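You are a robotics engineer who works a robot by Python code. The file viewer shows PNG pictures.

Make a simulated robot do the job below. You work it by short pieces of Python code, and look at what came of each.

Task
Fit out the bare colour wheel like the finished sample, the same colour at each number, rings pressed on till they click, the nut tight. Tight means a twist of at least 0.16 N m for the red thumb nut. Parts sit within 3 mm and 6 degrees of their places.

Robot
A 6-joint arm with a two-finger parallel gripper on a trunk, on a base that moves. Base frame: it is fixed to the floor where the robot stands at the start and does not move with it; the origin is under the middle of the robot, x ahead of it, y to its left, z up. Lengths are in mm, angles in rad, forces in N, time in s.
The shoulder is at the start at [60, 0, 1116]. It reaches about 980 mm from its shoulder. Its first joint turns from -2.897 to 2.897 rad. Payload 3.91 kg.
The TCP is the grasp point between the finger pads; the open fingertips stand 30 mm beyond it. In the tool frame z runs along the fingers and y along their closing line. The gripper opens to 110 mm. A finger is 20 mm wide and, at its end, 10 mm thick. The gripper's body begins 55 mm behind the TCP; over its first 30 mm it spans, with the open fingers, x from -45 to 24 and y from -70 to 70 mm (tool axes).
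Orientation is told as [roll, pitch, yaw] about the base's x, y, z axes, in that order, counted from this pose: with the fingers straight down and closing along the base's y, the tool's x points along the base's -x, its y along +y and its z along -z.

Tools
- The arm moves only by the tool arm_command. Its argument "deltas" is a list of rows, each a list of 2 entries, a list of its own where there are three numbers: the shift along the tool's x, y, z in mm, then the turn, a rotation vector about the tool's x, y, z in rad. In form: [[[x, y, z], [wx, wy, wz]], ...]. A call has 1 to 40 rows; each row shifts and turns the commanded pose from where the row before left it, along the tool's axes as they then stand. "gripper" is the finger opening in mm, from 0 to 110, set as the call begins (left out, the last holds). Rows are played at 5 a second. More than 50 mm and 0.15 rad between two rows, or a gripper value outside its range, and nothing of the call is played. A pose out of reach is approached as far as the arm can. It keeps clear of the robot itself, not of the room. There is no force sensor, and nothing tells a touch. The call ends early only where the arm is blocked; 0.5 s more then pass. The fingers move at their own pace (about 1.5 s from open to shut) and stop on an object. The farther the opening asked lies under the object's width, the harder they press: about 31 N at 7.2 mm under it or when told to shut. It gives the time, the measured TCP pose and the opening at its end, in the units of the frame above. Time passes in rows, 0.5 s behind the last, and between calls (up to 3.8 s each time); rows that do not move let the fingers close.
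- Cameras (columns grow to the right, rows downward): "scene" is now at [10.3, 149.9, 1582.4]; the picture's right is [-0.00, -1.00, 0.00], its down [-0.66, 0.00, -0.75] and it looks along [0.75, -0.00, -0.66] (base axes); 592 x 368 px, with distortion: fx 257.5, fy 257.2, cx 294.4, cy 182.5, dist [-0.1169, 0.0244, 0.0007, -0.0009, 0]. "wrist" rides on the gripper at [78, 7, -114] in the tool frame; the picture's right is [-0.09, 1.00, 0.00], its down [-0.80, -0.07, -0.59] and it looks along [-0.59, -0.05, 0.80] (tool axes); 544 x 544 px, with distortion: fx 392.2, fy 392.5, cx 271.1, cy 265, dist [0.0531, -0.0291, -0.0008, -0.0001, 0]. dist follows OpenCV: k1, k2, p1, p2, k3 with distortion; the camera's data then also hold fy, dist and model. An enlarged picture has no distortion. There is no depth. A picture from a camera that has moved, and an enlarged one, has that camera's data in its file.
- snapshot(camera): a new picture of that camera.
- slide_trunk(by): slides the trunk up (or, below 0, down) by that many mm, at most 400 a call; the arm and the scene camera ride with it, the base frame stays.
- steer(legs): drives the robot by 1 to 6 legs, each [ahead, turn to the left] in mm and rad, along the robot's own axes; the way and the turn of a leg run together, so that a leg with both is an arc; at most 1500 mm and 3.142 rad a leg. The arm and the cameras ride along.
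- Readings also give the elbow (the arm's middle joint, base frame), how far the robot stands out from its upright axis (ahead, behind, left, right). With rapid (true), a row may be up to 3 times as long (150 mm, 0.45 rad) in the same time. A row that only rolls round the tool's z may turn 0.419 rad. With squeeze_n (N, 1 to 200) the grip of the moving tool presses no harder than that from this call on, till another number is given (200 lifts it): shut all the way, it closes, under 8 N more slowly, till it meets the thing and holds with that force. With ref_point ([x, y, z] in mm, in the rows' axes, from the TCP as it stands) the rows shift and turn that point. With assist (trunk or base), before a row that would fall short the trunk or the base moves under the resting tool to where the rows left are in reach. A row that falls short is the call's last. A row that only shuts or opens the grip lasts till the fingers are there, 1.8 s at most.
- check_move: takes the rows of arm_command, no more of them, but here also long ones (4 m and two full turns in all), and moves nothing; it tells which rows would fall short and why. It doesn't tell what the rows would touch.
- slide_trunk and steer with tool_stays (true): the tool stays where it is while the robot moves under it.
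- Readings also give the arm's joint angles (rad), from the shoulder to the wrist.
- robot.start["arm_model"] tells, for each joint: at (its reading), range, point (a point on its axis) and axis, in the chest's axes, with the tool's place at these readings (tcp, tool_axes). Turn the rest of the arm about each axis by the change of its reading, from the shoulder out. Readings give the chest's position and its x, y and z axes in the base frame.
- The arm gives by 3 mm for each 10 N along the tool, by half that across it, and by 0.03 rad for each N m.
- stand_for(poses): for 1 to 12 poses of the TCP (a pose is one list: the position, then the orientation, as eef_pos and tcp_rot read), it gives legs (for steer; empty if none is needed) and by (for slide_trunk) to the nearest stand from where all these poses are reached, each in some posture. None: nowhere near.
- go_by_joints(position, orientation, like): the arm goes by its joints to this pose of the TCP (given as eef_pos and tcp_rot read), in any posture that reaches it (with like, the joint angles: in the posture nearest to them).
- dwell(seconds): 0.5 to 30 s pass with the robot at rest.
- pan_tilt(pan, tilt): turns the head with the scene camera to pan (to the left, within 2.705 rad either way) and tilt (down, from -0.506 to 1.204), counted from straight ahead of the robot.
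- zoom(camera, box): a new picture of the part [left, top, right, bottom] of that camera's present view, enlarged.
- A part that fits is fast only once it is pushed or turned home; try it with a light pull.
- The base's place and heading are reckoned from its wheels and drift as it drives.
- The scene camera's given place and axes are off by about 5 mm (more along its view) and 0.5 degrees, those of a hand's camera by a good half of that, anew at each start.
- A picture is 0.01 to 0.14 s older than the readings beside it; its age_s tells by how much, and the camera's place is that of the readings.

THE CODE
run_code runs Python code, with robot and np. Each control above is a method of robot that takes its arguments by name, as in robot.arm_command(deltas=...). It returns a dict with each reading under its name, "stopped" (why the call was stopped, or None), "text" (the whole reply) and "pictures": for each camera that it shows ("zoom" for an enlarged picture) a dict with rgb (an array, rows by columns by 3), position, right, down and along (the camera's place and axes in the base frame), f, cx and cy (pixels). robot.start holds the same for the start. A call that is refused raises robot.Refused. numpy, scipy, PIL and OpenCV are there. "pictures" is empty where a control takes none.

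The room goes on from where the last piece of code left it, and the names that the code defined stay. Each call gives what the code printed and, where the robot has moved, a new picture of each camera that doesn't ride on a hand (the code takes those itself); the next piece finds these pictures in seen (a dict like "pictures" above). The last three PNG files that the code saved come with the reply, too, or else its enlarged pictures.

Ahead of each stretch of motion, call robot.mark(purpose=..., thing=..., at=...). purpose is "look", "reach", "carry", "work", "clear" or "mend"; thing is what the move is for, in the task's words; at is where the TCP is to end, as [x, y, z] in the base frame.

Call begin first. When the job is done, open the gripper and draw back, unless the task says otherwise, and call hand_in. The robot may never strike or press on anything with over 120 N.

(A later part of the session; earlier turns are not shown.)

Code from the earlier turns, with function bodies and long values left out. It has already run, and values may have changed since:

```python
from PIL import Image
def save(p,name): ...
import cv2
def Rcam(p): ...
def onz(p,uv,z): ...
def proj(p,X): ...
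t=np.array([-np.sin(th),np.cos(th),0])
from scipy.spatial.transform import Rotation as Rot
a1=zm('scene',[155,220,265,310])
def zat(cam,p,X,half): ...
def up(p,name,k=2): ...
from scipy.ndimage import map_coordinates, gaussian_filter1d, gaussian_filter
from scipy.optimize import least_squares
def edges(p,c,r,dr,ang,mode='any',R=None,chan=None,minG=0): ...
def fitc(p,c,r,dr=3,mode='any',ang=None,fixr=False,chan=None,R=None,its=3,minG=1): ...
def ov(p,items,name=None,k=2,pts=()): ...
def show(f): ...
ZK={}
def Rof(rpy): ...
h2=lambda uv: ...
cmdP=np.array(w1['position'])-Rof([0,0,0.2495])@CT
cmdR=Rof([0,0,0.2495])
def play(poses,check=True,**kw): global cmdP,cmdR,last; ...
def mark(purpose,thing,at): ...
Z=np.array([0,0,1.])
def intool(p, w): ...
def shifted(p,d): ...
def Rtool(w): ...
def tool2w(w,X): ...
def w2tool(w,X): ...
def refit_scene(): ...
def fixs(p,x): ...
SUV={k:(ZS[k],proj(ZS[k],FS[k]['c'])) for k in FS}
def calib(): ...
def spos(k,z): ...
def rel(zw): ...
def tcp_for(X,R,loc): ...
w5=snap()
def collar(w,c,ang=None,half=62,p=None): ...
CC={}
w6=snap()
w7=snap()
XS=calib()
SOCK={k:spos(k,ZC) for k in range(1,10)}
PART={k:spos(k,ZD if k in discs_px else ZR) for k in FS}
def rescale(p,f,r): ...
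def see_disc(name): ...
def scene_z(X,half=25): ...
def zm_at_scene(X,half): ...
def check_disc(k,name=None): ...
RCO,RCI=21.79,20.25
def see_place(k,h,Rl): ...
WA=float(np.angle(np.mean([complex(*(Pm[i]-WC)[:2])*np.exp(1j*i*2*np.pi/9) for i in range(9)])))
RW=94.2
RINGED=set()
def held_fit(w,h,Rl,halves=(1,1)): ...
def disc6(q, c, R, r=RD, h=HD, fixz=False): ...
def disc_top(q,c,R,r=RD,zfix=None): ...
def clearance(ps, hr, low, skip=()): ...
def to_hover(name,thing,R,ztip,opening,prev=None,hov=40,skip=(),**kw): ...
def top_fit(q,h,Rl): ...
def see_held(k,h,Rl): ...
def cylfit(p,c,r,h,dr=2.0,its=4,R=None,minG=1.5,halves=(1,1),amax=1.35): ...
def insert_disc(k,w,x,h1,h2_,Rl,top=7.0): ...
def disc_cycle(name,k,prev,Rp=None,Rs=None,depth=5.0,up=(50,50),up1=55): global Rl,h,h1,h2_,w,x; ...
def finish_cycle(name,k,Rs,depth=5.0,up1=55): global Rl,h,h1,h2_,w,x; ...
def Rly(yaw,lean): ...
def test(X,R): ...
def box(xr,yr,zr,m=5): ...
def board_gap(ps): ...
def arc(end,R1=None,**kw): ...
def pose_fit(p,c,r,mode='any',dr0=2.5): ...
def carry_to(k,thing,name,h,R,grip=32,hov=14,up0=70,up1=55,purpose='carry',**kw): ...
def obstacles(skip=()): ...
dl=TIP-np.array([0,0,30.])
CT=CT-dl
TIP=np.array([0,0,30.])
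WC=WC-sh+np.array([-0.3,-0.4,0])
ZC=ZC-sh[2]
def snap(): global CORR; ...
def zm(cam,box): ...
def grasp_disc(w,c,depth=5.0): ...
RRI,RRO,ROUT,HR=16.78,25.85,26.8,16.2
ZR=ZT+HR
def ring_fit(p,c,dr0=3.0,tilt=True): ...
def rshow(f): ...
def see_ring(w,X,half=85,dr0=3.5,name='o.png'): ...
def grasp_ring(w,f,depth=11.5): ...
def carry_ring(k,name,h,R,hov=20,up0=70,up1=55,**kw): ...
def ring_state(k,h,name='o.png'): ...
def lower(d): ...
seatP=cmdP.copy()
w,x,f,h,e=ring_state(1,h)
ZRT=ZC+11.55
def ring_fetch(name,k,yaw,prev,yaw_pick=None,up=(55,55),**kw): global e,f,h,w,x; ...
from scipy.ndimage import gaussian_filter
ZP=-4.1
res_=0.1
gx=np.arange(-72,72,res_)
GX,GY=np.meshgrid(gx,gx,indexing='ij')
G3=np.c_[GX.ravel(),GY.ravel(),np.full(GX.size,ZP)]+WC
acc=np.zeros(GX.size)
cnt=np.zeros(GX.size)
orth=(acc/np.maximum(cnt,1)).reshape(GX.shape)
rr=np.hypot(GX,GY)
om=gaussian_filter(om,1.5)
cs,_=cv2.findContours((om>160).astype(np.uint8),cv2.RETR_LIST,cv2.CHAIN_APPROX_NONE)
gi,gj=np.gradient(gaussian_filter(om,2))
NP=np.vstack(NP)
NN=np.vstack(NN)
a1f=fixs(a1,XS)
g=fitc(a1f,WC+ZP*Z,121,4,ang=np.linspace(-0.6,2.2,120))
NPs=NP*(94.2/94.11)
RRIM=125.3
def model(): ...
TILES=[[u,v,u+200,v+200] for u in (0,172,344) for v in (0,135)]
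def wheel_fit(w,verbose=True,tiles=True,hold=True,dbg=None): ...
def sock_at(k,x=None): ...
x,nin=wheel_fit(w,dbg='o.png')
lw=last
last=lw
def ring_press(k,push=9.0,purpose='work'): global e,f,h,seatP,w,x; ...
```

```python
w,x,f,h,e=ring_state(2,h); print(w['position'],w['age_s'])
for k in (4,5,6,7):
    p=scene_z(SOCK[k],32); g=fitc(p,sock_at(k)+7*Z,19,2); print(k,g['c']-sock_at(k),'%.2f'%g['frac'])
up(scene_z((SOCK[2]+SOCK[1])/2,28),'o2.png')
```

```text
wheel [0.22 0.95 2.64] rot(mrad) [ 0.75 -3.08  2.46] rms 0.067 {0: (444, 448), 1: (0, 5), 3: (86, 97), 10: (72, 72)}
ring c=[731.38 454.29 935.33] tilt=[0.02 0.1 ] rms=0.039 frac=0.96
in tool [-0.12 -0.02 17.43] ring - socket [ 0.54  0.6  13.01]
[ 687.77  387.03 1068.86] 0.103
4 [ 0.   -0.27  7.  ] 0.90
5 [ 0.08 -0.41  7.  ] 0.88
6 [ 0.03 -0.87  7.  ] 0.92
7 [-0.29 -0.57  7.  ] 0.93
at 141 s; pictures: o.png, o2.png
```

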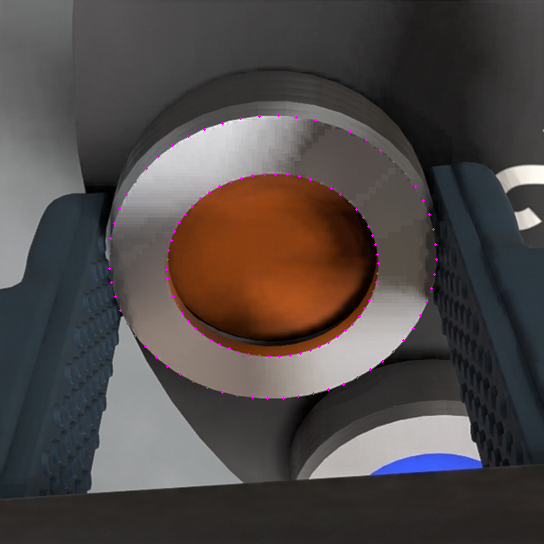

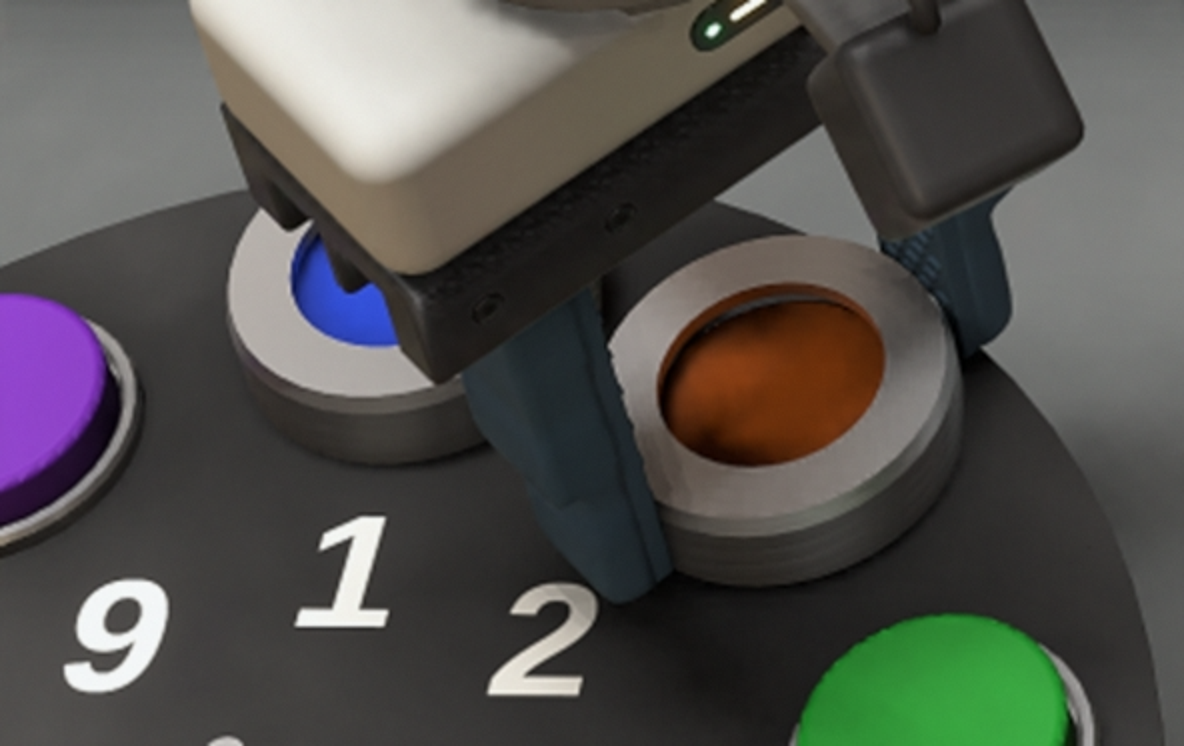

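```python
SEAT=11.2
def ring_press(k,push=8.5,purpose='work',pull=2.8):
    global w,x,f,h,e,seatP
    d=sock_at(k,x)+SEAT*Z-f['c']; assert np.linalg.norm(d[:2])<4.5; print('lower',d)
    play(lower(d)); seatP=cmdP.copy()
    w,x,f,h,e=ring_state(k,h); assert e[2]<14.6 and np.abs(f['tilt']).max()<2.5 and np.linalg.norm(e[:2])<1.5
    lat=-np.r_[e[:2],0]*0.7; hs=h.copy()
    mark(purpose,'ring for socket %d'%k,cmdP-0.5*Z)
    play([(seatP+lat-3*Z,cmdR),(seatP+lat-6.5*Z,cmdR),(seatP+lat-push*Z,cmdR)])
    w,x,f,h,e=ring_state(k,h); e0=e.copy(); h0=h.copy(); assert e[2]<12.2
    sl=hs[2]-h[2]
    play([(seatP+lat-3*Z,cmdR),(seatP+lat+(pull-sl-1.2)*Z,cmdR),(seatP+lat+(pull-sl)*Z,cmdR)])
    w,x,f,h,e=ring_state(k,h)
    ok=e[2]-e0[2]<0.3
    print('HOLDS' if ok else 'LOOSE')
    if ok: RINGED.add(k)
    return ok
def lift_clear(k):
    global w,x,f,h,e
    d=np.r_[-e[:2]*0.5,SEAT+17-e[2]]
    mark('mend','ring for socket %d'%k,cmdP+d)
    play([(cmdP+d*0.3,cmdR),(cmdP+d*0.8,cmdR),(cmdP+d,cmdR)])
    w,x,f,h,e=ring_state(k,h)
    mark('mend','ring for socket %d'%k,cmdP-17*Z)
lift_clear(2)
ring_press(2,purpose='mend')
```

```text
t=141.6 rows=3 pos=[730.5 452.7 967.2] err=[ 0.05 -0.89  1.37] rerr(mrad)=[-0.63 -3.1   2.8 ] w=51.4 
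wheel [-0.05  0.29  0.45] rot(mrad) [ 1.25 -4.92 -0.79] rms 0.072 {0: (516, 520), 1: (10, 26), 3: (89, 110), 8: (22, 23), 9: (16, 16), 10: (73, 73)}
ring c=[730.62 453.44 950.34] tilt=[-0.11  0.07] rms=0.037 frac=0.95
in tool [-0.12 -0.01 17.41] ring - socket [ 0.03  0.37 29.85]
lower [ -0.03  -0.37 -18.65]
t=142.9 rows=4 pos=[729.5 452.8 948.3] err=[-0.92 -0.42  1.12] rerr(mrad)=[-1.63 -4.83  2.8 ] w=51.4 
wheel [-0.92 -0.05  0.27] rot(mrad) [ 0.93 -2.99  1.19] rms 0.070 {0: (432, 436), 1: (0, 4), 3: (85, 95), 10: (73, 73)}
ring c=[730.01 452.77 931.52] tilt=[-0.05  0.02] rms=0.035 frac=0.95
in tool [-0.12 -0.02 17.43] ring - socket [ 0.3   0.07 11.46]
t=143.8 rows=3 pos=[729.4 452.1 946.4] err=[-0.81 -1.07  7.72] rerr(mrad)=[ 4.33 -2.5  -2.2 ] w=51.4 
wheel [-0.85  1.23  0.29] rot(mrad) [-0.8  -3.27  6.64] rms 0.067 {0: (427, 431), 3: (85, 97), 10: (71, 71)}
ring c=[729.95 453.97 930.81] tilt=[-0.09  0.34] rms=0.035 frac=0.95
in tool [-0.11 -0.03 17.02] ring - socket [ 0.25  0.14 11.18]
t=144.4 rows=3 pos=[729.5 452.2 946.4] err=[-0.71 -0.97 -3.17] rerr(mrad)=[ 2.23 -0.13 -0.2 ] w=51.1 
wheel [-0.69  0.93  0.82] rot(mrad) [ 0.45 -4.54  2.54] rms 0.068 {0: (429, 433), 1: (0, 2), 3: (86, 96), 10: (72, 72)}
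ring c=[730.14 453.79 931.75] tilt=[-0.17  0.15] rms=0.037 frac=0.94
in tool [-0.12 -0.01 16.81] ring - socket [ 0.22  0.15 11.2 ]
HOLDS
at 144 s; pictures: scene, o.png
```

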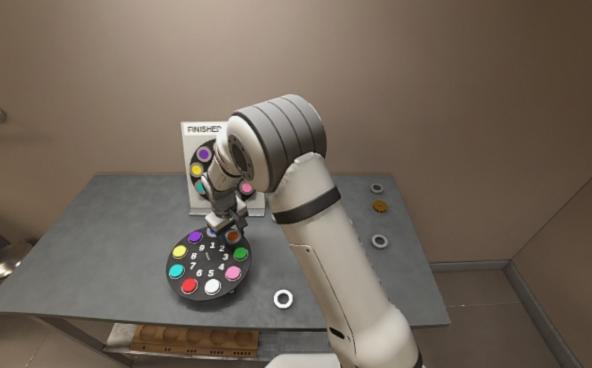

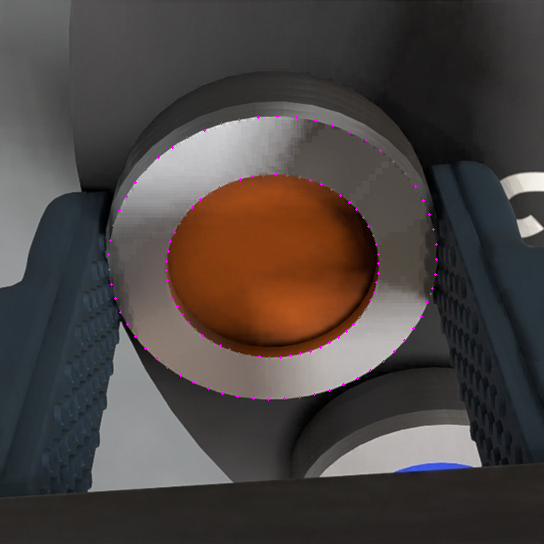

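```python
ZRT=ZC+SEAT
for nm in ('r4','r3'):
    print(nm,[(y,round(board_gap([(tcp_for(np.r_[PART[nm][:2],ZR-11.5+dz],Rof([0,0,np.radians(y)]),TIP),Rof([0,0,np.radians(y)])) for dz in (0,40,70)]))) for y in (-20,0,15,30,45,60,80,100)])
def ring_cycle(name,k,yaw,prev,**kw):
    ring_fetch(name,k,yaw,prev,**kw)
    return ring_press(k)
```

```text
r4 [(-20, 0), (0, 0), (15, 0), (30, 9), (45, 16), (60, 25), (80, 23), (100, 14)]
r3 [(-20, 78), (0, 77), (15, 81), (30, 72), (45, 69), (60, 72), (80, 85), (100, 84)]
at 144 s; pictures: none, as the robot has not moved
```

```python
print(ring_cycle('r4',3,42,'ring for socket 2',yaw_pick=62,up0=70))
```

```text
gap to sample 32
t=145.2 rows=1 pos=[729.3 452.1 949.2] err=[-0.91 -1.07 -0.37] rerr(mrad)=[ 3.96 -1.13 -0.2 ] w=68.3 
t=147.5 rows=9 pos=[891.2 353.2 935.9] err=[-0.76 -1.57  0.34] rerr(mrad)=[ 1.3  -1.82  2.89] w=68.3 
ring c=[891.15 356.31 874.42] tilt=[-0.2  -0.03] rms=0.026 frac=0.97
descend [  0.33   1.74 -43.65]
t=148.5 rows=4 pos=[892.8 356.9 891.9] err=[ 0.51  0.4  -0.01] rerr(mrad)=[ 0.36 -3.59  2.89] w=68.3 
ring c=[891.89 355.23 874.76] tilt=[-0.19  0.03] rms=0.031 frac=0.98
in tool [  0.73  -0.16 -11.26]
clearance 14.4 gap 23 0
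t=149.3 rows=1 pos=[891.2 355.7 892.1] err=[-1.09 -0.8   0.19] rerr(mrad)=[ 0.36 -3.59  2.89] w=52.9 
t=151.7 rows=10 pos=[681.9 407.9 969.9] err=[-2.74 -0.64 -0.7 ] rerr(mrad)=[1.48 1.34 1.96] w=52.8 
wheel [-0.56  0.42 -0.77] rot(mrad) [ 0.51 -2.32  3.67] rms 0.077 {0: (415, 417), 2: (12, 37), 4: (107, 123), 5: (47, 47), 10: (70, 90)}
ring c=[683.59 407.99 952.05] tilt=[-0.15  0.38] rms=0.038 frac=0.95
in tool [ 0.19 -0.01 17.97] ring - socket [ 0.  -0.5 33. ]
lower [ -0.    0.5 -21.8]
t=152.9 rows=4 pos=[684.2 408.  949.7] err=[-0.44 -1.04  0.9 ] rerr(mrad)=[1.48 1.34 1.96] w=52.8 
wheel [ 0.31 -0.25 -0.19] rot(mrad) [ 2.13 -0.94  0.17] rms 0.069 {0: (213, 218), 2: (0, 4), 4: (97, 118), 5: (28, 28), 10: (43, 70)}
ring c=[685.   407.87 932.23] tilt=[-0.02  0.2 ] rms=0.030 frac=0.96
in tool [ 0.17 -0.02 17.99] ring - socket [ 0.4  -0.01 12.58]
t=153.6 rows=3 pos=[684.1 408.  948.5] err=[-0.26 -1.05  8.2 ] rerr(mrad)=[ 3.42 -2.3  -0.04] w=52.8 
wheel [-0.21 -0.48 -0.99] rot(mrad) [ 1.04 -0.08  2.48] rms 0.065 {0: (203, 205), 2: (0, 3), 4: (93, 116), 5: (27, 28), 10: (41, 71)}
ring c=[684.15 407.61 929.87] tilt=[-0.04  0.13] rms=0.031 frac=0.97
in tool [ 0.15 -0.   18.07] ring - socket [ 0.17 -0.   11.19]
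t=154.7 rows=3 pos=[684.  407.5 951.8] err=[-0.36 -1.55  0.12] rerr(mrad)=[0.07 1.41 0.96] w=52.8 
wheel [-0.71  1.21 -1.  ] rot(mrad) [ 2.16 -3.02  1.92] rms 0.072 {0: (237, 243), 2: (0, 7), 4: (96, 118), 5: (30, 31), 10: (46, 73)}
ring c=[683.85 409.53 934.3 ] tilt=[-0.11  0.08] rms=0.030 frac=0.93
in tool [ 0.19  0.   17.75] ring - socket [ 0.27  0.19 15.35]
LOOSE
False
at 155 s; pictures: scene, o.png
```

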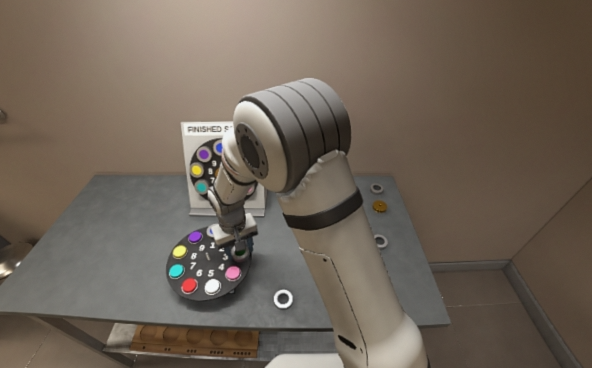

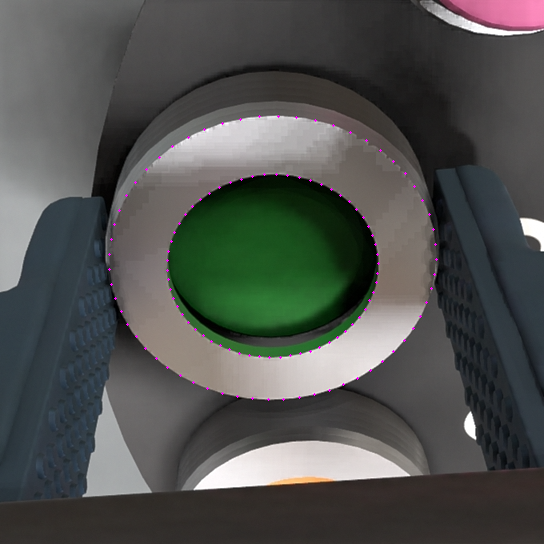

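```python
def ring_press(k,push=9.0,purpose='work',pull=2.3):
    global w,x,f,h,e,seatP
    d=sock_at(k,x)+SEAT*Z-f['c']; assert np.linalg.norm(d[:2])<4.5
    z0=lambda: 930.3-0.75+h[2]      # commanded height at which the seated ring carries no load
    d[2]=0.5*d[2]+0.5*(z0()-cmdP[2]); print('lower',d)
    play(lower(d)); seatP=cmdP.copy()
    w,x,f,h,e=ring_state(k,h); assert e[2]<14.6 and np.abs(f['tilt']).max()<2.5 and np.linalg.norm(e[:2])<1.5
    B=seatP*[1,1,0]-np.r_[e[:2]-[0.15,0.1],0]*0.7
    mark(purpose,'ring for socket %d'%k,cmdP-0.5*Z)
    play([(B+(z0()-s)*Z,cmdR) for s in (3,6.5,push)])
    w,x,f,h,e=ring_state(k,h); e0=e.copy(); assert e[2]<12.2
    play([(B+(z0()+s)*Z,cmdR) for s in (-3,pull-1.6,pull-0.4)])
    w,x,f,h,e=ring_state(k,h); print('pull %.1f mm'%(cmdP[2]-z0()))
    ok=e[2]-e0[2]<0.3
    print('HOLDS' if ok else 'LOOSE')
    if ok: RINGED.add(k)
    return ok
lift_clear(3)
ring_press(3,purpose='mend')
```

```text
t=155.6 rows=3 pos=[683.  408.9 965. ] err=[-1.22 -0.05  0.47] rerr(mrad)=[0.07 1.41 0.96] w=52.8 
wheel [-0.89  0.92  0.15] rot(mrad) [ 2.42 -1.74  3.35] rms 0.076 {0: (378, 380), 2: (4, 22), 4: (106, 122), 5: (44, 44), 10: (66, 87)}
ring c=[683.22 409.22 948.11] tilt=[-0.13  0.17] rms=0.034 frac=0.93
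in tool [ 0.19  0.01 17.75] ring - socket [-0.21  0.16 28.18]
lower [  0.21  -0.16 -17.11]
t=156.7 rows=4 pos=[684.7 407.9 949.1] err=[ 0.27 -0.9   1.67] rerr(mrad)=[0.07 1.41 0.96] w=52.8 
wheel [-0.67 -0.43 -2.23] rot(mrad) [ 2.72 -1.07  3.  ] rms 0.069 {0: (215, 221), 2: (0, 4), 4: (98, 119), 5: (30, 31), 10: (41, 71)}
ring c=[683.56 407.41 930.7 ] tilt=[-0.08  0.22] rms=0.033 frac=0.96
in tool [ 0.19  0.   17.74] ring - socket [-0.11 -0.31 13.19]
t=157.6 rows=3 pos=[685.2 407.6 946.3] err=[ 0.59 -1.49  8.01] rerr(mrad)=[ 4.24 -0.22  1.97] w=53.2 
wheel [-0.68  0.36 -0.79] rot(mrad) [ 1.84 -1.29  2.14] rms 0.069 {0: (200, 200), 4: (94, 109), 5: (24, 24), 10: (39, 69)}
ring c=[683.72 408.49 930.23] tilt=[-0.14  0.13] rms=0.032 frac=0.96
in tool [ 0.29  0.01 16.13] ring - socket [ 0.15  0.02 11.23]
t=158.3 rows=3 pos=[685.2 407.7 946.3] err=[ 0.59 -1.39 -1.28] rerr(mrad)=[2.9  1.27 1.96] w=52.9 
wheel [-0.76  0.3  -0.53] rot(mrad) [ 1.87 -1.26  2.39] rms 0.067 {0: (195, 197), 4: (94, 109), 5: (23, 23), 10: (39, 69)}
ring c=[683.66 408.44 930.51] tilt=[-0.2   0.19] rms=0.032 frac=0.97
in tool [ 0.33  0.01 15.85] ring - socket [ 0.16  0.02 11.26]
pull 2.2 mm
HOLDS
at 158 s; pictures: scene, o.png
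```

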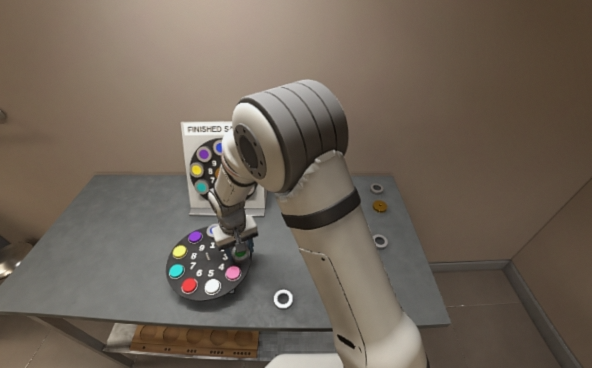

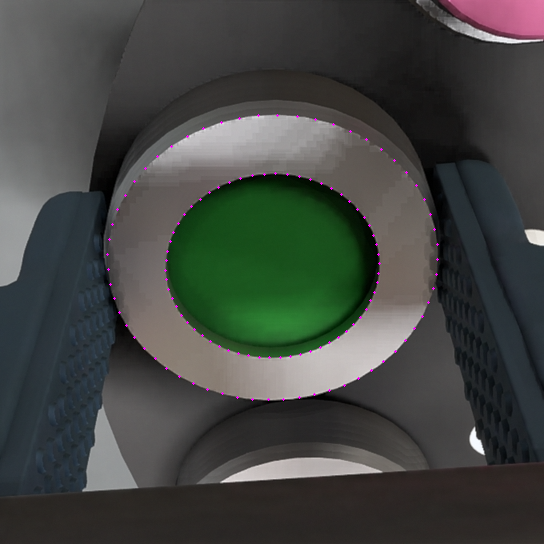

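```python
mark('work','ring for socket 3',cmdP)
play([(cmdP+0.85*Z,cmdR)])
w,x,f,h,e=ring_state(3,h)
```

```text
t=158.6 rows=1 pos=[685.2 407.7 946.3] err=[ 0.59 -1.39 -2.13] rerr(mrad)=[0.74 0.67 0.96] w=52.9 
wheel [-0.25  1.26  0.46] rot(mrad) [ 3.08 -5.87  4.76] rms 0.068 {0: (197, 199), 3: (196, 197), 4: (96, 114), 5: (12, 23), 10: (54, 68)}
ring c=[684.25 409.54 931.6 ] tilt=[-0.24  0.16] rms=0.032 frac=0.97
in tool [ 0.33  0.01 15.86] ring - socket [ 0.13  0.11 11.06]
at 159 s; pictures: scene, o.png
```

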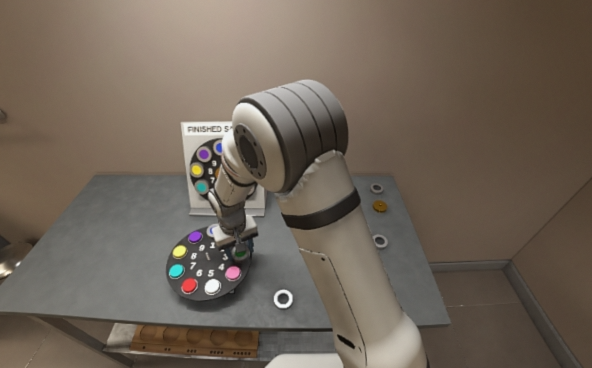

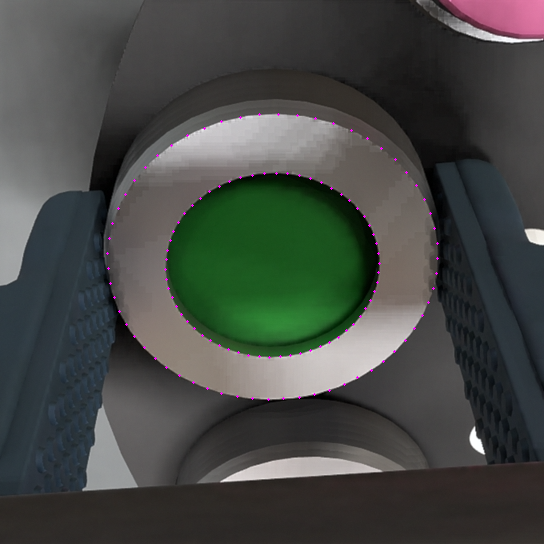

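```python
def ring_cycle(name,k,yaw,prev,**kw):
    ring_fetch(name,k,yaw,prev,**kw)
    return ring_press(k,push=8.6,pull=2.9)
print(ring_cycle('r9',4,3,'ring for socket 3',up0=80))
```

```text
gap to sample 162
t=159.2 rows=1 pos=[684.4 408.3 949.8] err=[-0.21 -0.79  1.37] rerr(mrad)=[ 2.08 -0.82  0.96] w=67.6 
t=161.4 rows=9 pos=[606.8 257.8 936.6] err=[1.33 0.37 1.04] rerr(mrad)=[ 0.   -0.    0.64] w=67.6 
ring c=[604.14 257.61 874.16] tilt=[-0.13  0.23] rms=0.033 frac=0.93
descend [  0.47   0.47 -44.22]
t=162.5 rows=4 pos=[604.  256.6 891.2] err=[-1.94 -1.3  -0.14] rerr(mrad)=[-0.11  2.    0.64] w=67.6 
ring c=[603.8  257.27 874.47] tilt=[-0.13  0.14] rms=0.038 frac=0.94
in tool [ -0.24  -0.06 -11.83]
clearance 15.1 gap 242 0
t=163.6 rows=1 pos=[605.9 257.3 892.9] err=[-0.04 -0.6   1.56] rerr(mrad)=[ 0.   -0.    0.64] w=52.6 
t=165.8 rows=9 pos=[618.1 403.1 971.3] err=[-1.47 -0.63  1.26] rerr(mrad)=[ 0.   -0.    0.64] w=52.6 
wheel [-0.71  0.12 -0.58] rot(mrad) [ 1.69 -0.68  0.02] rms 0.060 {0: (412, 412), 3: (12, 41), 5: (121, 129), 6: (52, 52), 10: (61, 61)}
ring c=[618.78 403.14 954.86] tilt=[-0.16  0.28] rms=0.039 frac=0.95
in tool [-0.53 -0.   17.22] ring - socket [-0.47 -0.68 35.62]
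lower [  0.47   0.68 -23.84]
t=166.8 rows=4 pos=[619.3 403.2 948.8] err=[-0.74 -1.21  2.61] rerr(mrad)=[ 0.   -0.    0.64] w=52.4 
wheel [ 0.7   0.42 -1.89] rot(mrad) [ 1.36 -0.37  1.85] rms 0.046 {0: (225, 225), 5: (107, 130), 6: (30, 30), 10: (40, 40)}
ring c=[620.61 404.35 930.08] tilt=[-0.08  0.13] rms=0.032 frac=0.91
in tool [-0.55 -0.01 17.2 ] ring - socket [-0.02  0.23 12.13]
t=167.7 rows=3 pos=[619.2 402.9 946.5] err=[-0.96 -1.42  8.35] rerr(mrad)=[ 2.05 -0.89  4.64] w=52.8 
wheel [ 0.    0.18 -0.84] rot(mrad) [ 1.63 -0.72  2.11] rms 0.045 {0: (219, 219), 5: (107, 129), 6: (29, 29), 10: (38, 38)}
ring c=[620.   403.84 930.51] tilt=[-0.04  0.12] rms=0.035 frac=0.91
in tool [-0.52  0.01 16.46] ring - socket [ 0.05 -0.05 11.47]
t=168.4 rows=3 pos=[619.3 402.9 946.5] err=[-0.86 -1.42 -2.01] rerr(mrad)=[ 2.05 -0.89  4.64] w=52.3 
wheel [ 0.01  0.16 -0.33] rot(mrad) [ 1.1  -0.33  2.35] rms 0.045 {0: (218, 218), 5: (107, 130), 6: (28, 28), 10: (33, 33)}
ring c=[619.98 403.84 931.  ] tilt=[-0.09  0.14] rms=0.029 frac=0.89
in tool [-0.51  0.02 16.01] ring - socket [ 0.07 -0.04 11.47]
pull 3.0 mm
HOLDS
True
at 168 s; pictures: scene, o.png
```

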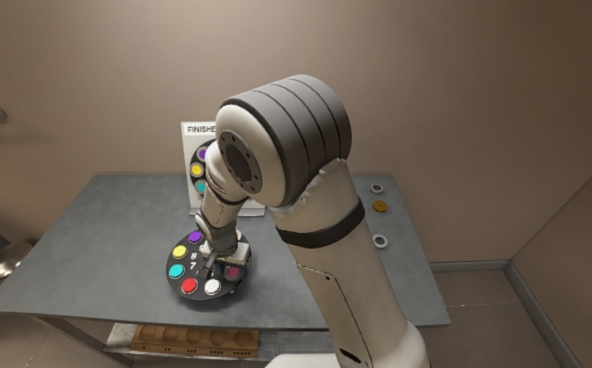

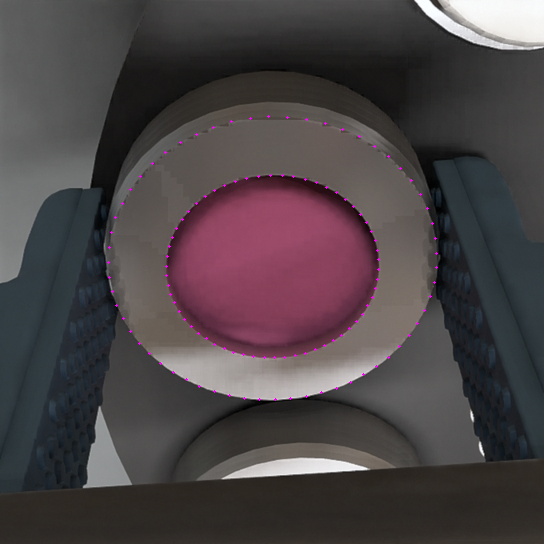

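```python
print(ring_cycle('r6',5,-37,'ring for socket 4',yaw_pick=-20,up0=70))
```

```text
gap to sample 200
t=169.2 rows=1 pos=[619.8 404.2 949.6] err=[-0.36 -0.12  1.09] rerr(mrad)=[2.   0.11 2.64] w=68.3 
t=172.7 rows=15 pos=[869.6   1.  937.1] err=[0.85 0.18 1.54] rerr(mrad)=[-1.28 -0.6   3.07] w=68.3 
ring c=[869.53   0.98 874.16] tilt=[-0.07  0.18] rms=0.030 frac=1.00
descend [  0.04   0.34 -43.63]
t=174.0 rows=4 pos=[868.2   0.2 892.4] err=[-0.59 -0.96  0.47] rerr(mrad)=[-1.28 -0.6   3.07] w=68.3 
ring c=[869.49   1.94 875.21] tilt=[0.11 0.15] rms=0.032 frac=0.99
in tool [ -0.64   0.37 -12.28]
clearance 12.5 gap 218 0
t=175.2 rows=1 pos=[868.4   0.3 891.9] err=[-0.39 -0.86 -0.03] rerr(mrad)=[-0.6   1.28  3.07] w=51.3 
t=178.9 rows=17 pos=[564.6 440.4 970.2] err=[-2.68 -1.76  0.62] rerr(mrad)=[-1.2  -1.6   4.77] w=51.3 
wheel [-0.99 -0.74 -1.24] rot(mrad) [1.33 2.46 1.03] rms 0.072 {0: (359, 361), 4: (11, 38), 6: (115, 122), 7: (51, 51), 10: (53, 55)}
ring c=[565.23 440.5  954.11] tilt=[-0.    0.26] rms=0.047 frac=0.85
in tool [-0.54 -0.01 17.37] ring - socket [-1.64 -0.43 35.64]
lower [  1.64   0.43 -23.55]
t=180.0 rows=4 pos=[568.9 441.8 948.1] err=[-0.02 -0.79  2.07] rerr(mrad)=[ 1.6  -1.2   4.77] w=51.3 
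wheel [ 0.09 -0.23 -0.57] rot(mrad) [-2.67  2.85 -0.48] rms 0.055 {0: (200, 200), 6: (106, 112), 7: (30, 30), 10: (9, 29)}
ring c=[565.94 443.34 932.48] tilt=[-1.66 -2.17] rms=0.069 frac=0.50
in tool [ 2.01  0.09 15.38] ring - socket [-1.8   1.58 13.47]
Traceback (most recent call last):
  File "code80", line 1, in <module>
    print(ring_cycle('r6',5,-37,'ring for socket 4',yaw_pick=-20,up0=70))
          ~~~~~~~~~~^^^^^^^^^^^^^^^^^^^^^^^^^^^^^^^^^^^^^^^^^^^^^^^^^^^^
  File "code79", line 3, in ring_cycle
    return ring_press(k,push=8.6,pull=2.9)
  File "code77", line 7, in ring_press
    w,x,f,h,e=ring_state(k,h); assert e[2]<14.6 and np.abs(f['tilt']).max()<2.5 and np.linalg.norm(e[:2])<1.5
                                      ^^^^^^^^^^^^^^^^^^^^^^^^^^^^^^^^^^^^^^^^^^^^^^^^^^^^^^^^^^^^^^^^^^^^^^^
AssertionError
at 180 s; pictures: scene, o.png
```

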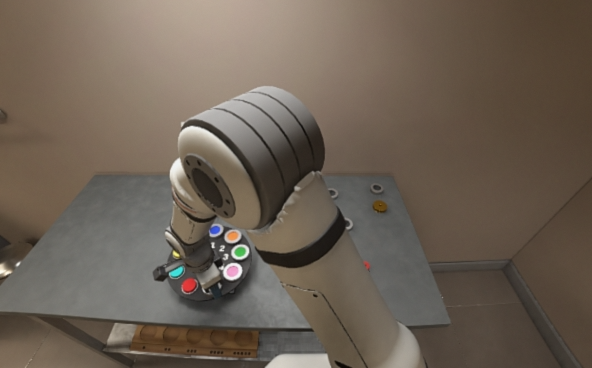

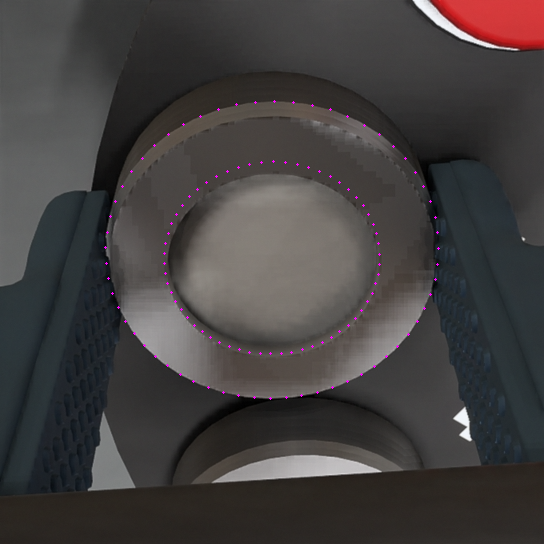

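```python
def ring_fit_near(p,c,slips=(0,0.7,1.4,2.1,2.8)):
    o=np.array(p['position']); ang=np.linspace(0,2*np.pi,140,endpoint=False); best=None
    Rm=lambda x:Rot.from_rotvec([x[3],x[4],0]).as_matrix()
    for s in slips:
        x=np.r_[np.array(c)+s*Z,0,0]
        for it,dr in enumerate((0.7,0.5,0.4)):
            D=[];Rr=[]
            for rr in (RRI,RRO):
                Q,g=edges(p,x[:3],rr,dr,ang,'any',Rm(x),None,1.5); D+=list(Q-o); Rr+=[rr]*len(Q)
            D=np.array(D);Rr=np.array(Rr)
            def res(x):
                ax=Rm(x)[:,2]; Q=o+D*(((x[:3]-o)@ax)/(D@ax))[:,None]; return np.linalg.norm(Q-x[:3],axis=1)-Rr
            for sc in (0.25,0.08): x=least_squares(lambda x:np.r_[res(x),np.tile(x[3:]*(8 if it==0 else 0.3),100)],x,loss='cauchy',f_scale=sc,x_scale=[1,1,1,0.03,0.03]).x
        e=res(x); inl=np.abs(e)<0.12
        f=dict(c=x[:3],R=Rm(x),tilt=np.degrees(x[3:]),frac=inl.sum()/280,rms=float(np.sqrt((e[inl]**2).mean())),p=p)
        if best is None or f['frac']>best['frac']: best=f
        if f['frac']>0.85: break
    return best
def ring_state(k,h,name='o.png'):
    w=snap(); x,nin=wheel_fit(w); X=tool2w(w,h); p=zat('wrist',w,X,110); f=ring_fit_near(p,X)
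    if f['frac']<0.65:
        g=ring_fit(p,X,2.5); f=g if g['frac']>f['frac'] else f
    ov(p,[(f['c'],RRI,f['R']),(f['c'],RRO,f['R'])],name,k=1); hh=w2tool(w,f['c'])
    e=f['c']-sock_at(k,x); print('ring',rshow(f),'in tool',hh,'ring - socket',e); return w,x,f,hh,e
def press_only(k,push=8.6,pull=2.9,purpose='work'):
    global w,x,f,h,e
    z0=lambda: 930.3-0.75+h[2]
    assert e[2]<14.6 and np.abs(f['tilt']).max()<2.5 and np.linalg.norm(e[:2])<1.5
    B=cmdP*[1,1,0]-np.r_[e[:2]-[0.1,0.05],0]*0.7
    mark(purpose,'ring for socket %d'%k,B+z0()*Z)
    play([(B+(z0()-s)*Z,cmdR) for s in (3,6.5,push)])
    w,x,f,h,e=ring_state(k,h); e0=e.copy(); assert e[2]<12.2
    play([(B+(z0()+s)*Z,cmdR) for s in (-3,pull-1.6,pull-0.4)])
    w,x,f,h,e=ring_state(k,h); print('pull %.1f mm'%(cmdP[2]-z0()))
    ok=e[2]-e0[2]<0.3
    print('HOLDS' if ok else 'LOOSE')
    if ok: RINGED.add(k)
    return ok
def ring_press(k,push=8.6,purpose='work',pull=2.9):
    global w,x,f,h,e
    d=sock_at(k,x)+SEAT*Z-f['c']; assert np.linalg.norm(d[:2])<4.5
    d[2]=0.5*d[2]+0.5*(930.3-0.75+h[2]-cmdP[2]); print('lower',d)
    play(lower(d)); w,x,f,h,e=ring_state(k,h)
    return press_only(k,push,pull,purpose)
w,x,f,h,e=ring_state(5,np.array([-0.54,0,17.37]))
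print(press_only(5))
```

```text
wheel [ 0.1  -0.23 -0.57] rot(mrad) [-2.65  3.01 -0.51] rms 0.057 {0: (200, 200), 6: (106, 112), 7: (30, 30), 10: (10, 30)}
ring c=[567.97 441.73 930.43] tilt=[-0.09 -0.08] rms=0.043 frac=0.84 in tool [-0.58  0.01 17.43] ring - socket [ 0.22 -0.02 11.44]
t=180.8 rows=3 pos=[568.9 441.8 948.1] err=[ 0.07 -0.84  9.72] rerr(mrad)=[ 1.6  -1.2   4.77] w=51.3 
wheel [ 0.13 -0.21 -0.6 ] rot(mrad) [-2.42  2.69 -0.53] rms 0.059 {0: (198, 200), 6: (106, 112), 7: (30, 30), 10: (12, 29)}
ring c=[568.   441.73 930.44] tilt=[-0.04 -0.08] rms=0.044 frac=0.85 in tool [-0.58  0.   17.44] ring - socket [ 0.2  -0.03 11.45]
t=181.7 rows=3 pos=[568.9 441.8 948.1] err=[ 0.07 -0.84 -1.39] rerr(mrad)=[ 0.   -0.    4.77] w=51.3 
wheel [ 0.18 -0.19 -0.71] rot(mrad) [-2.17  4.41 -0.81] rms 0.064 {0: (196, 200), 6: (106, 112), 7: (30, 30), 10: (28, 30)}
ring c=[567.99 441.77 930.5 ] tilt=[-0.09  0.03] rms=0.046 frac=0.84 in tool [-0.56  0.01 17.4 ] ring - socket [ 0.13  0.02 11.75]
pull 2.5 mm
HOLDS
True
at 182 s; pictures: scene, o.png
```

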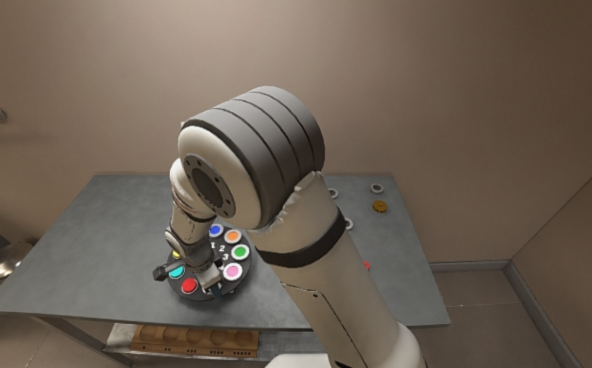

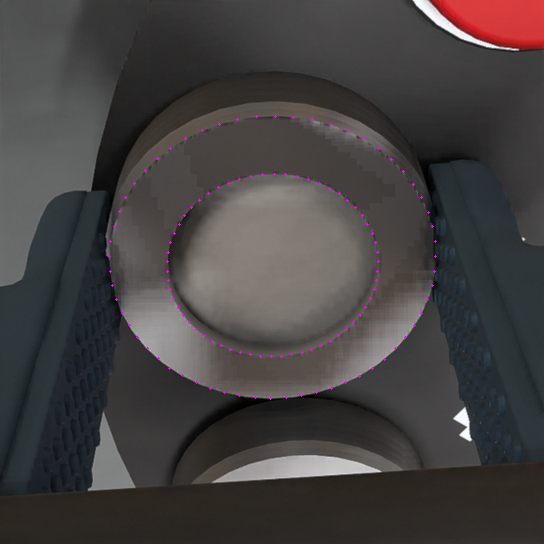

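```python
def ring_cycle(name,k,yaw,prev,**kw):
    ring_fetch(name,k,yaw,prev,**kw)
    return ring_press(k,push=8.6,pull=3.0)
print(ring_cycle('r5',6,66,'ring for socket 5',yaw_pick=25,up0=70))
```

```text
gap to sample 158
t=182.5 rows=1 pos=[568.6 440.9 951. ] err=[-0.23 -1.74  1.51] rerr(mrad)=[ 0.   -0.    4.77] w=68.1 
t=185.9 rows=15 pos=[915.8 120.2 936.5] err=[ 0.37 -0.77  0.94] rerr(mrad)=[-0.36  3.14  0.67] w=68.1 
ring c=[915.28 121.64 875.38] tilt=[-0.19  0.07] rms=0.032 frac=1.00
descend [  1.16   1.28 -43.3 ]
t=187.2 rows=4 pos=[915.9 120.6 892.9] err=[-0.69 -1.64  0.63] rerr(mrad)=[-2.17  2.3   0.67] w=68.1 
ring c=[915.13 122.6  874.75] tilt=[-0.26  0.19] rms=0.030 frac=0.98
in tool [  0.73  -0.37 -11.52]
clearance 13.2 gap 177 0
t=187.9 rows=1 pos=[916.  120.7 892.6] err=[-0.59 -1.54  0.33] rerr(mrad)=[-2.17  2.3   0.67] w=52.7 
t=191.6 rows=17 pos=[550.7 504.4 971.6] err=[-1.99 -0.61  1.26] rerr(mrad)=[ 1.42 -1.73 -0.92] w=52.7 
wheel [-0.13 -0.59 -2.22] rot(mrad) [ 0.24 -0.47 -1.86] rms 0.059 {0: (551, 551), 4: (13, 43), 5: (36, 157), 7: (61, 65), 10: (50, 51)}
ring c=[550.32 503.24 952.16] tilt=[ 0.07 -0.21] rms=0.036 frac=0.94 in tool [ 0.92  0.   18.19] ring - socket [-1.94 -0.49 34.8 ]
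lower [  1.94   0.49 -23.1 ]
t=192.7 rows=4 pos=[552.9 504.6 949.1] err=[-1.72 -0.9   1.86] rerr(mrad)=[ 2.23  0.1  -0.92] w=52.7 
wheel [-0.05  0.   -1.09] rot(mrad) [-0.77 -0.23 -1.53] rms 0.062 {0: (331, 332), 4: (6, 18), 5: (34, 146), 7: (71, 71), 10: (29, 29)}
ring c=[552.93 504.55 931.3 ] tilt=[ 0.1  -0.11] rms=0.033 frac=0.94 in tool [ 0.9   0.   18.25] ring - socket [ 0.59  0.13 12.76]
t=193.6 rows=3 pos=[552.2 504.1 948.1] err=[-2.08 -1.35  8.9 ] rerr(mrad)=[ 8.72 -4.99 -1.92] w=52.6 
wheel [-1.45  0.45 -0.48] rot(mrad) [ 0.54 -1.16  1.02] rms 0.061 {0: (301, 301), 4: (6, 16), 5: (33, 145), 7: (64, 64), 10: (25, 25)}
ring c=[550.97 504.94 930.72] tilt=[-0.1   0.15] rms=0.033 frac=0.93 in tool [ 0.82  0.   17.65] ring - socket [ 0.04  0.2  11.36]
t=194.3 rows=3 pos=[552.2 504.2 948. ] err=[-2.08 -1.25 -1.8 ] rerr(mrad)=[ 2.33 -2.14 -3.92] w=52.6 
wheel [-0.28 -0.48 -0.81] rot(mrad) [-0.41 -3.   -0.32] rms 0.062 {0: (297, 297), 4: (6, 16), 5: (33, 144), 7: (63, 63), 10: (28, 28)}
ring c=[552.13 504.11 930.3 ] tilt=[-0.31  0.11] rms=0.032 frac=0.95 in tool [ 0.86  0.01 17.31] ring - socket [ 0.02  0.21 11.41]
pull 2.9 mm
HOLDS
True
at 194 s; pictures: scene, o.png
```

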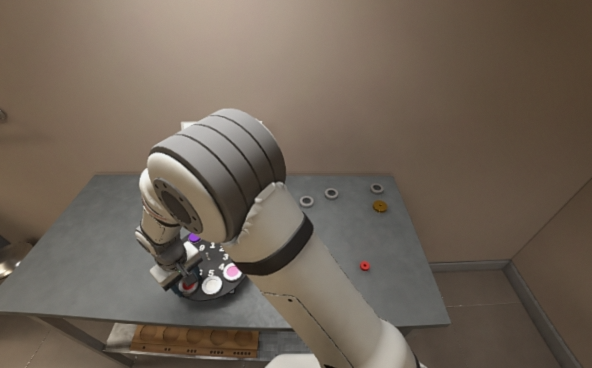

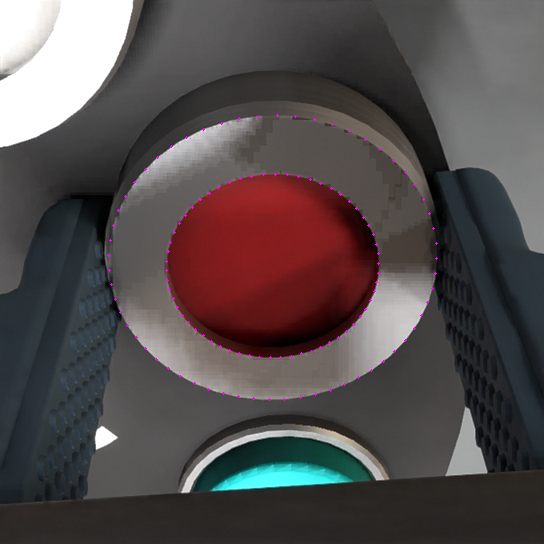

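```python
X=sock_at(5,x)+SEAT*Z; p=zat('wrist',w,X,100); g=ring_fit_near(p,X,slips=(0,0.6,1.2,-0.6)); print(rshow(g),g['c']-sock_at(5,x)); ov(p,[(X,RRI),(X,RRO)],'o2.png',k=1)
print(ring_cycle('r3',7,44,'ring for socket 6',yaw_pick=44,up=(60,55),up0=70,via=-t*60))
```

```text
c=[567.7  441.51 931.81] tilt=[-0.24  0.03] rms=0.025 frac=0.95 [ 0.22  0.19 12.72]
gap to sample 48
t=195.1 rows=1 pos=[552.8 504.5 952.7] err=[-1.48 -0.95  2.9 ] rerr(mrad)=[ 2.74 -1.21  5.08] w=67.5 
t=198.6 rows=15 pos=[989.5 275.2 936.8] err=[-0.71 -0.77  1.24] rerr(mrad)=[-0.72 -0.69  0.06] w=67.5 
ring c=[990.72 276.34 874.77] tilt=[-0.23  0.04] rms=0.031 frac=0.99
descend [  0.78   1.08 -43.71]
t=199.6 rows=4 pos=[989.7 275.9 892.3] err=[-1.29 -1.15  0.45] rerr(mrad)=[-0.72 -0.69  0.06] w=67.5 
ring c=[991.19 278.37 873.41] tilt=[-0.22  0.12] rms=0.030 frac=0.99
in tool [  0.24   0.09 -11.  ]
clearance 15.9 gap 48 0
t=200.4 rows=1 pos=[989.6 275.9 892. ] err=[-1.39 -1.15  0.15] rerr(mrad)=[-0.72 -0.69  0.06] w=52.5 
t=204.1 rows=16 pos=[580.3 562.4 972.6] err=[-0.68  0.06  1.74] rerr(mrad)=[-0.72 -0.69  0.06] w=52.5 
wheel [-0.62 -0.38 -0.55] rot(mrad) [-0.3  -1.97  2.3 ] rms 0.078 {0: (510, 520), 1: (0, 1), 5: (13, 33), 6: (152, 152), 8: (34, 38), 10: (54, 54)}
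ring c=[580.18 562.4  953.9 ] tilt=[-0.03  0.19] rms=0.035 frac=0.96 in tool [-0.08 -0.03 17.86] ring - socket [-0.03  0.58 34.68]
lower [  0.03  -0.58 -23.47]
t=205.1 rows=4 pos=[579.9 561.4 948.8] err=[-1.1  -0.36  1.4 ] rerr(mrad)=[-0.72 -0.69  0.06] w=52.5 
wheel [ 0.25 -0.35  0.17] rot(mrad) [-0.91 -3.02 -0.22] rms 0.074 {0: (405, 409), 5: (13, 23), 6: (162, 162), 8: (67, 67), 10: (61, 61)}
ring c=[580.52 561.87 932.9 ] tilt=[-0.01  0.09] rms=0.032 frac=0.98 in tool [-0.09 -0.03 17.87] ring - socket [-0.59 -0.01 13.19]
t=205.9 rows=3 pos=[580.3 561.  948.5] err=[-1.19 -0.8   9.68] rerr(mrad)=[ 4.17 -4.32 -0.94] w=52.5 
wheel [-1.29 -0.12 -0.73] rot(mrad) [-1.33 -2.77  1.4 ] rms 0.071 {0: (409, 411), 5: (10, 19), 6: (159, 159), 8: (66, 66), 10: (64, 64)}
ring c=[579.67 562.29 930.25] tilt=[-0.03  0.16] rms=0.030 frac=0.97 in tool [-0.11 -0.01 17.82] ring - socket [ 0.06  0.15 11.31]
t=206.6 rows=3 pos=[580.3 561.  948.4] err=[-1.19 -0.8  -1.57] rerr(mrad)=[ 0.67 -2.13 -1.95] w=52.5 
wheel [0.74 0.14 0.74] rot(mrad) [-0.17 -4.01  1.47] rms 0.070 {0: (407, 410), 5: (10, 19), 6: (159, 159), 8: (66, 66), 10: (64, 64)}
ring c=[581.61 562.5  931.64] tilt=[-0.18  0.14] rms=0.028 frac=0.98 in tool [-0.12  0.01 17.73] ring - socket [ 0.06  0.18 11.32]
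pull 2.7 mm
HOLDS
True
at 207 s; pictures: scene, o2.png, o.png
```

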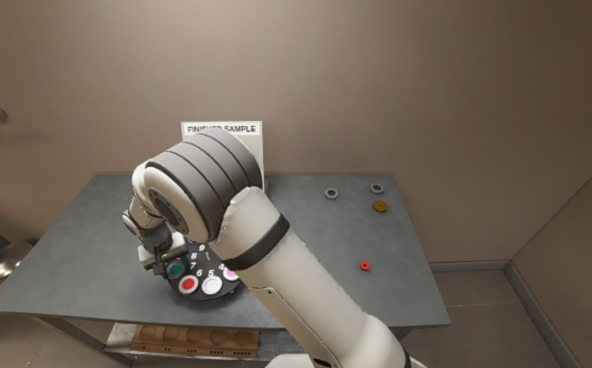

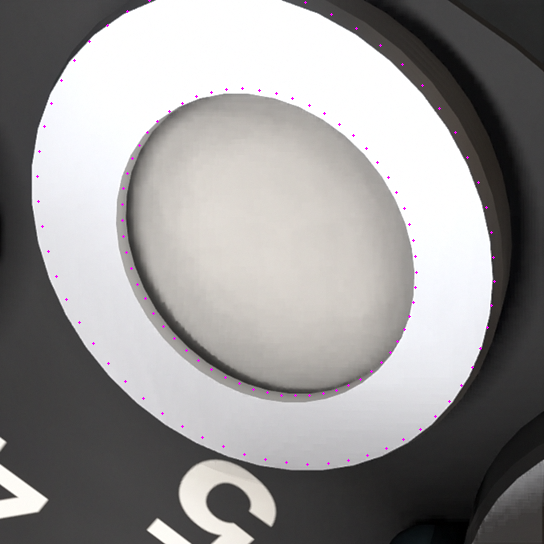

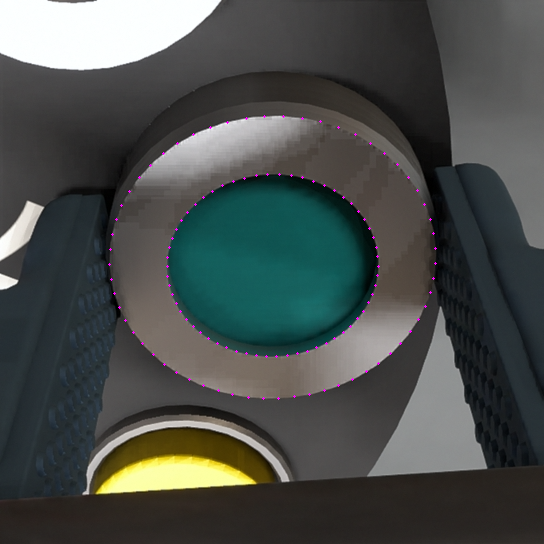

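```python
def ring_height(k,w,x,half=100,name=None):
    X=sock_at(k,x)+SEAT*Z; p=zat('wrist',w,X,half); g=ring_fit_near(p,X,slips=(0,0.7,1.4,2.1))
    print('ring',k,'- socket',g['c']-sock_at(k,x),'tilt',g['tilt'],'frac %.2f'%g['frac'])
    if name: ov(p,[(g['c'],RRI,g['R']),(g['c'],RRO,g['R'])],name,k=1)
    return g
RS=set(RINGED)
def plate_fit(w,**kw):
    global model
    m0=model
    def m():
        P,N,S,Gp=m0(); keep=~np.isin(Gp,list(RINGED)); return P[keep],N[keep],S[keep],Gp[keep]
    model=m
    try: return wheel_fit(w,**kw)
    finally: model=m0
mark('clear','ring for socket 7',cmdP+30*Z); play([(cmdP,cmdR)],gripper=68)
w=snap(); x,nin=plate_fit(w)
for k in (5,6,7): ring_height(k,w,x,half=110,name='o%d.png'%k)
```

```text
t=207.4 rows=1 pos=[580.1 559.9 951.5] err=[-1.39 -1.9   1.53] rerr(mrad)=[ 0.67 -2.13 -1.95] w=67.6 
wheel [-0.45 -1.34  0.63] rot(mrad) [ 0.6  -0.63 -2.15] rms 0.055 {0: (336, 338), 8: (51, 51), 10: (38, 38)}
ring 5 - socket [ 0.45  0.06 12.18] tilt [-0.18 -0.01] frac 0.12
ring 6 - socket [ 0.03  0.26 11.43] tilt [-0.06 -0.14] frac 0.75
ring 7 - socket [ 0.12  0.29 11.32] tilt [-0.09  0.02] frac 0.97
at 207 s; pictures: scene, o5.png, o6.png, o7.png
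```

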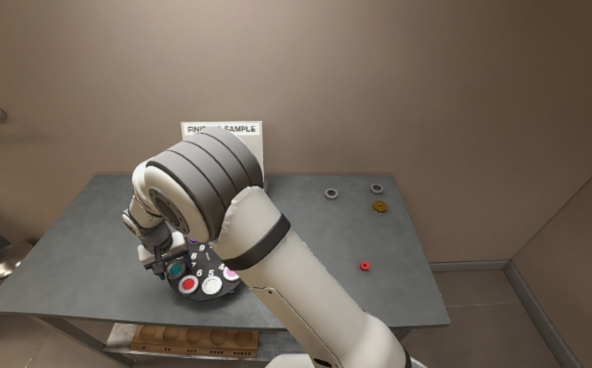

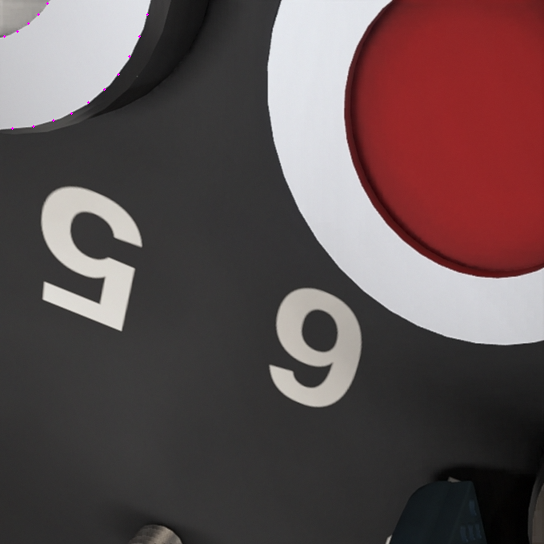

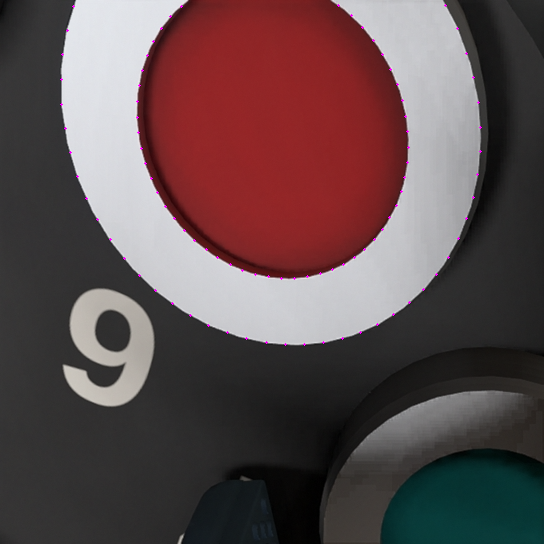

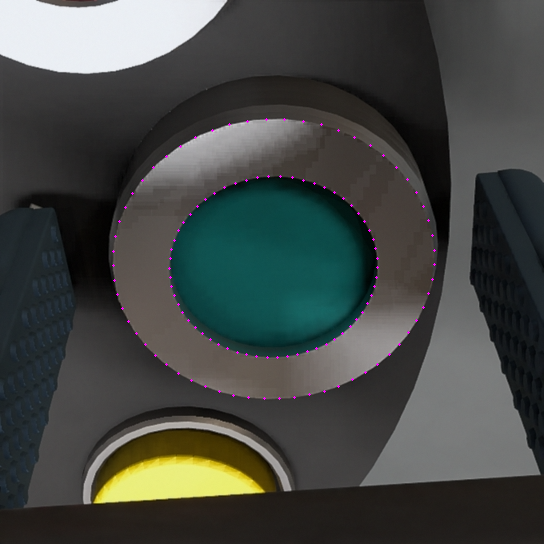

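```python
R8=Rof([0,0,np.radians(15)])
to_hover('r2','ring for socket 8',R8,ZR-11.5,68,prev=None,up0=65,up1=55,hov=42,via=-t*70)
def scene_heights(ks,name='o2.png'):
    out={}
    for k in ks:
        p=scene_z(sock_at(k)+8*Z,36); c=sock_at(k)+11.3*Z
        a=fitc(p,c,RRO,2.2,mode='down'); b=fitc(p,a['c'],RRI,0.8,mode='any')
        cc=(a['c']+b['c'])/2 if b['frac']>0.7 else a['c']
        d=cc-p['position']; v=sock_at(k)-cc; s=(v[:2]@d[:2])/(d[:2]@d[:2]); X=cc+s*d; side=np.cross(d[:2]/np.linalg.norm(d[:2]),(X-sock_at(k))[:2])
        out[k]=X[2]-ZC; print('ring',k,'height %.2f side %.2f  r %.2f %.2f frac %.2f %.2f'%(X[2]-ZC,side,a['r'],b['r'],a['frac'],b['frac']))
    for k in range(1,10):
        if k not in RINGED:
            p=scene_z(sock_at(k),36); v=p['position']-sock_at(k); a0=np.arctan2(v[1],v[0]); g=fitc(p,sock_at(k),21.02,1.5,mode='ridge',ang=a0+np.linspace(-1.5,1.5,60),fixr=True); print('collar',k,g['c']-sock_at(k))
    up(scene_z(WC,62),name); return out
scene_heights(sorted(RINGED));
```

```text
gap to sample 59
t=211.2 rows=17 pos=[1055.9  189.7  936. ] err=[-0.53 -0.72  0.44] rerr(mrad)=[0.45 2.19 0.2 ] w=67.6 
ring 1 height 12.68 side 0.04  r 25.89 16.74 frac 1.00 1.00
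ring 2 height 12.67 side -0.15  r 25.90 16.76 frac 1.00 1.00
ring 3 height 12.87 side -0.06  r 25.93 16.76 frac 1.00 1.00
ring 4 height 13.22 side -0.08  r 25.92 16.78 frac 1.00 1.00
ring 5 height 13.14 side -0.30  r 25.91 16.80 frac 0.98 1.00
ring 6 height 11.46 side -0.18  r 25.88 16.73 frac 1.00 1.00
ring 7 height 11.53 side -0.08  r 25.86 16.73 frac 1.00 1.00
collar 8 [-0.   -0.11  0.  ]
collar 9 [-0.13 -0.29  0.  ]
at 211 s; pictures: scene, o2.png
```

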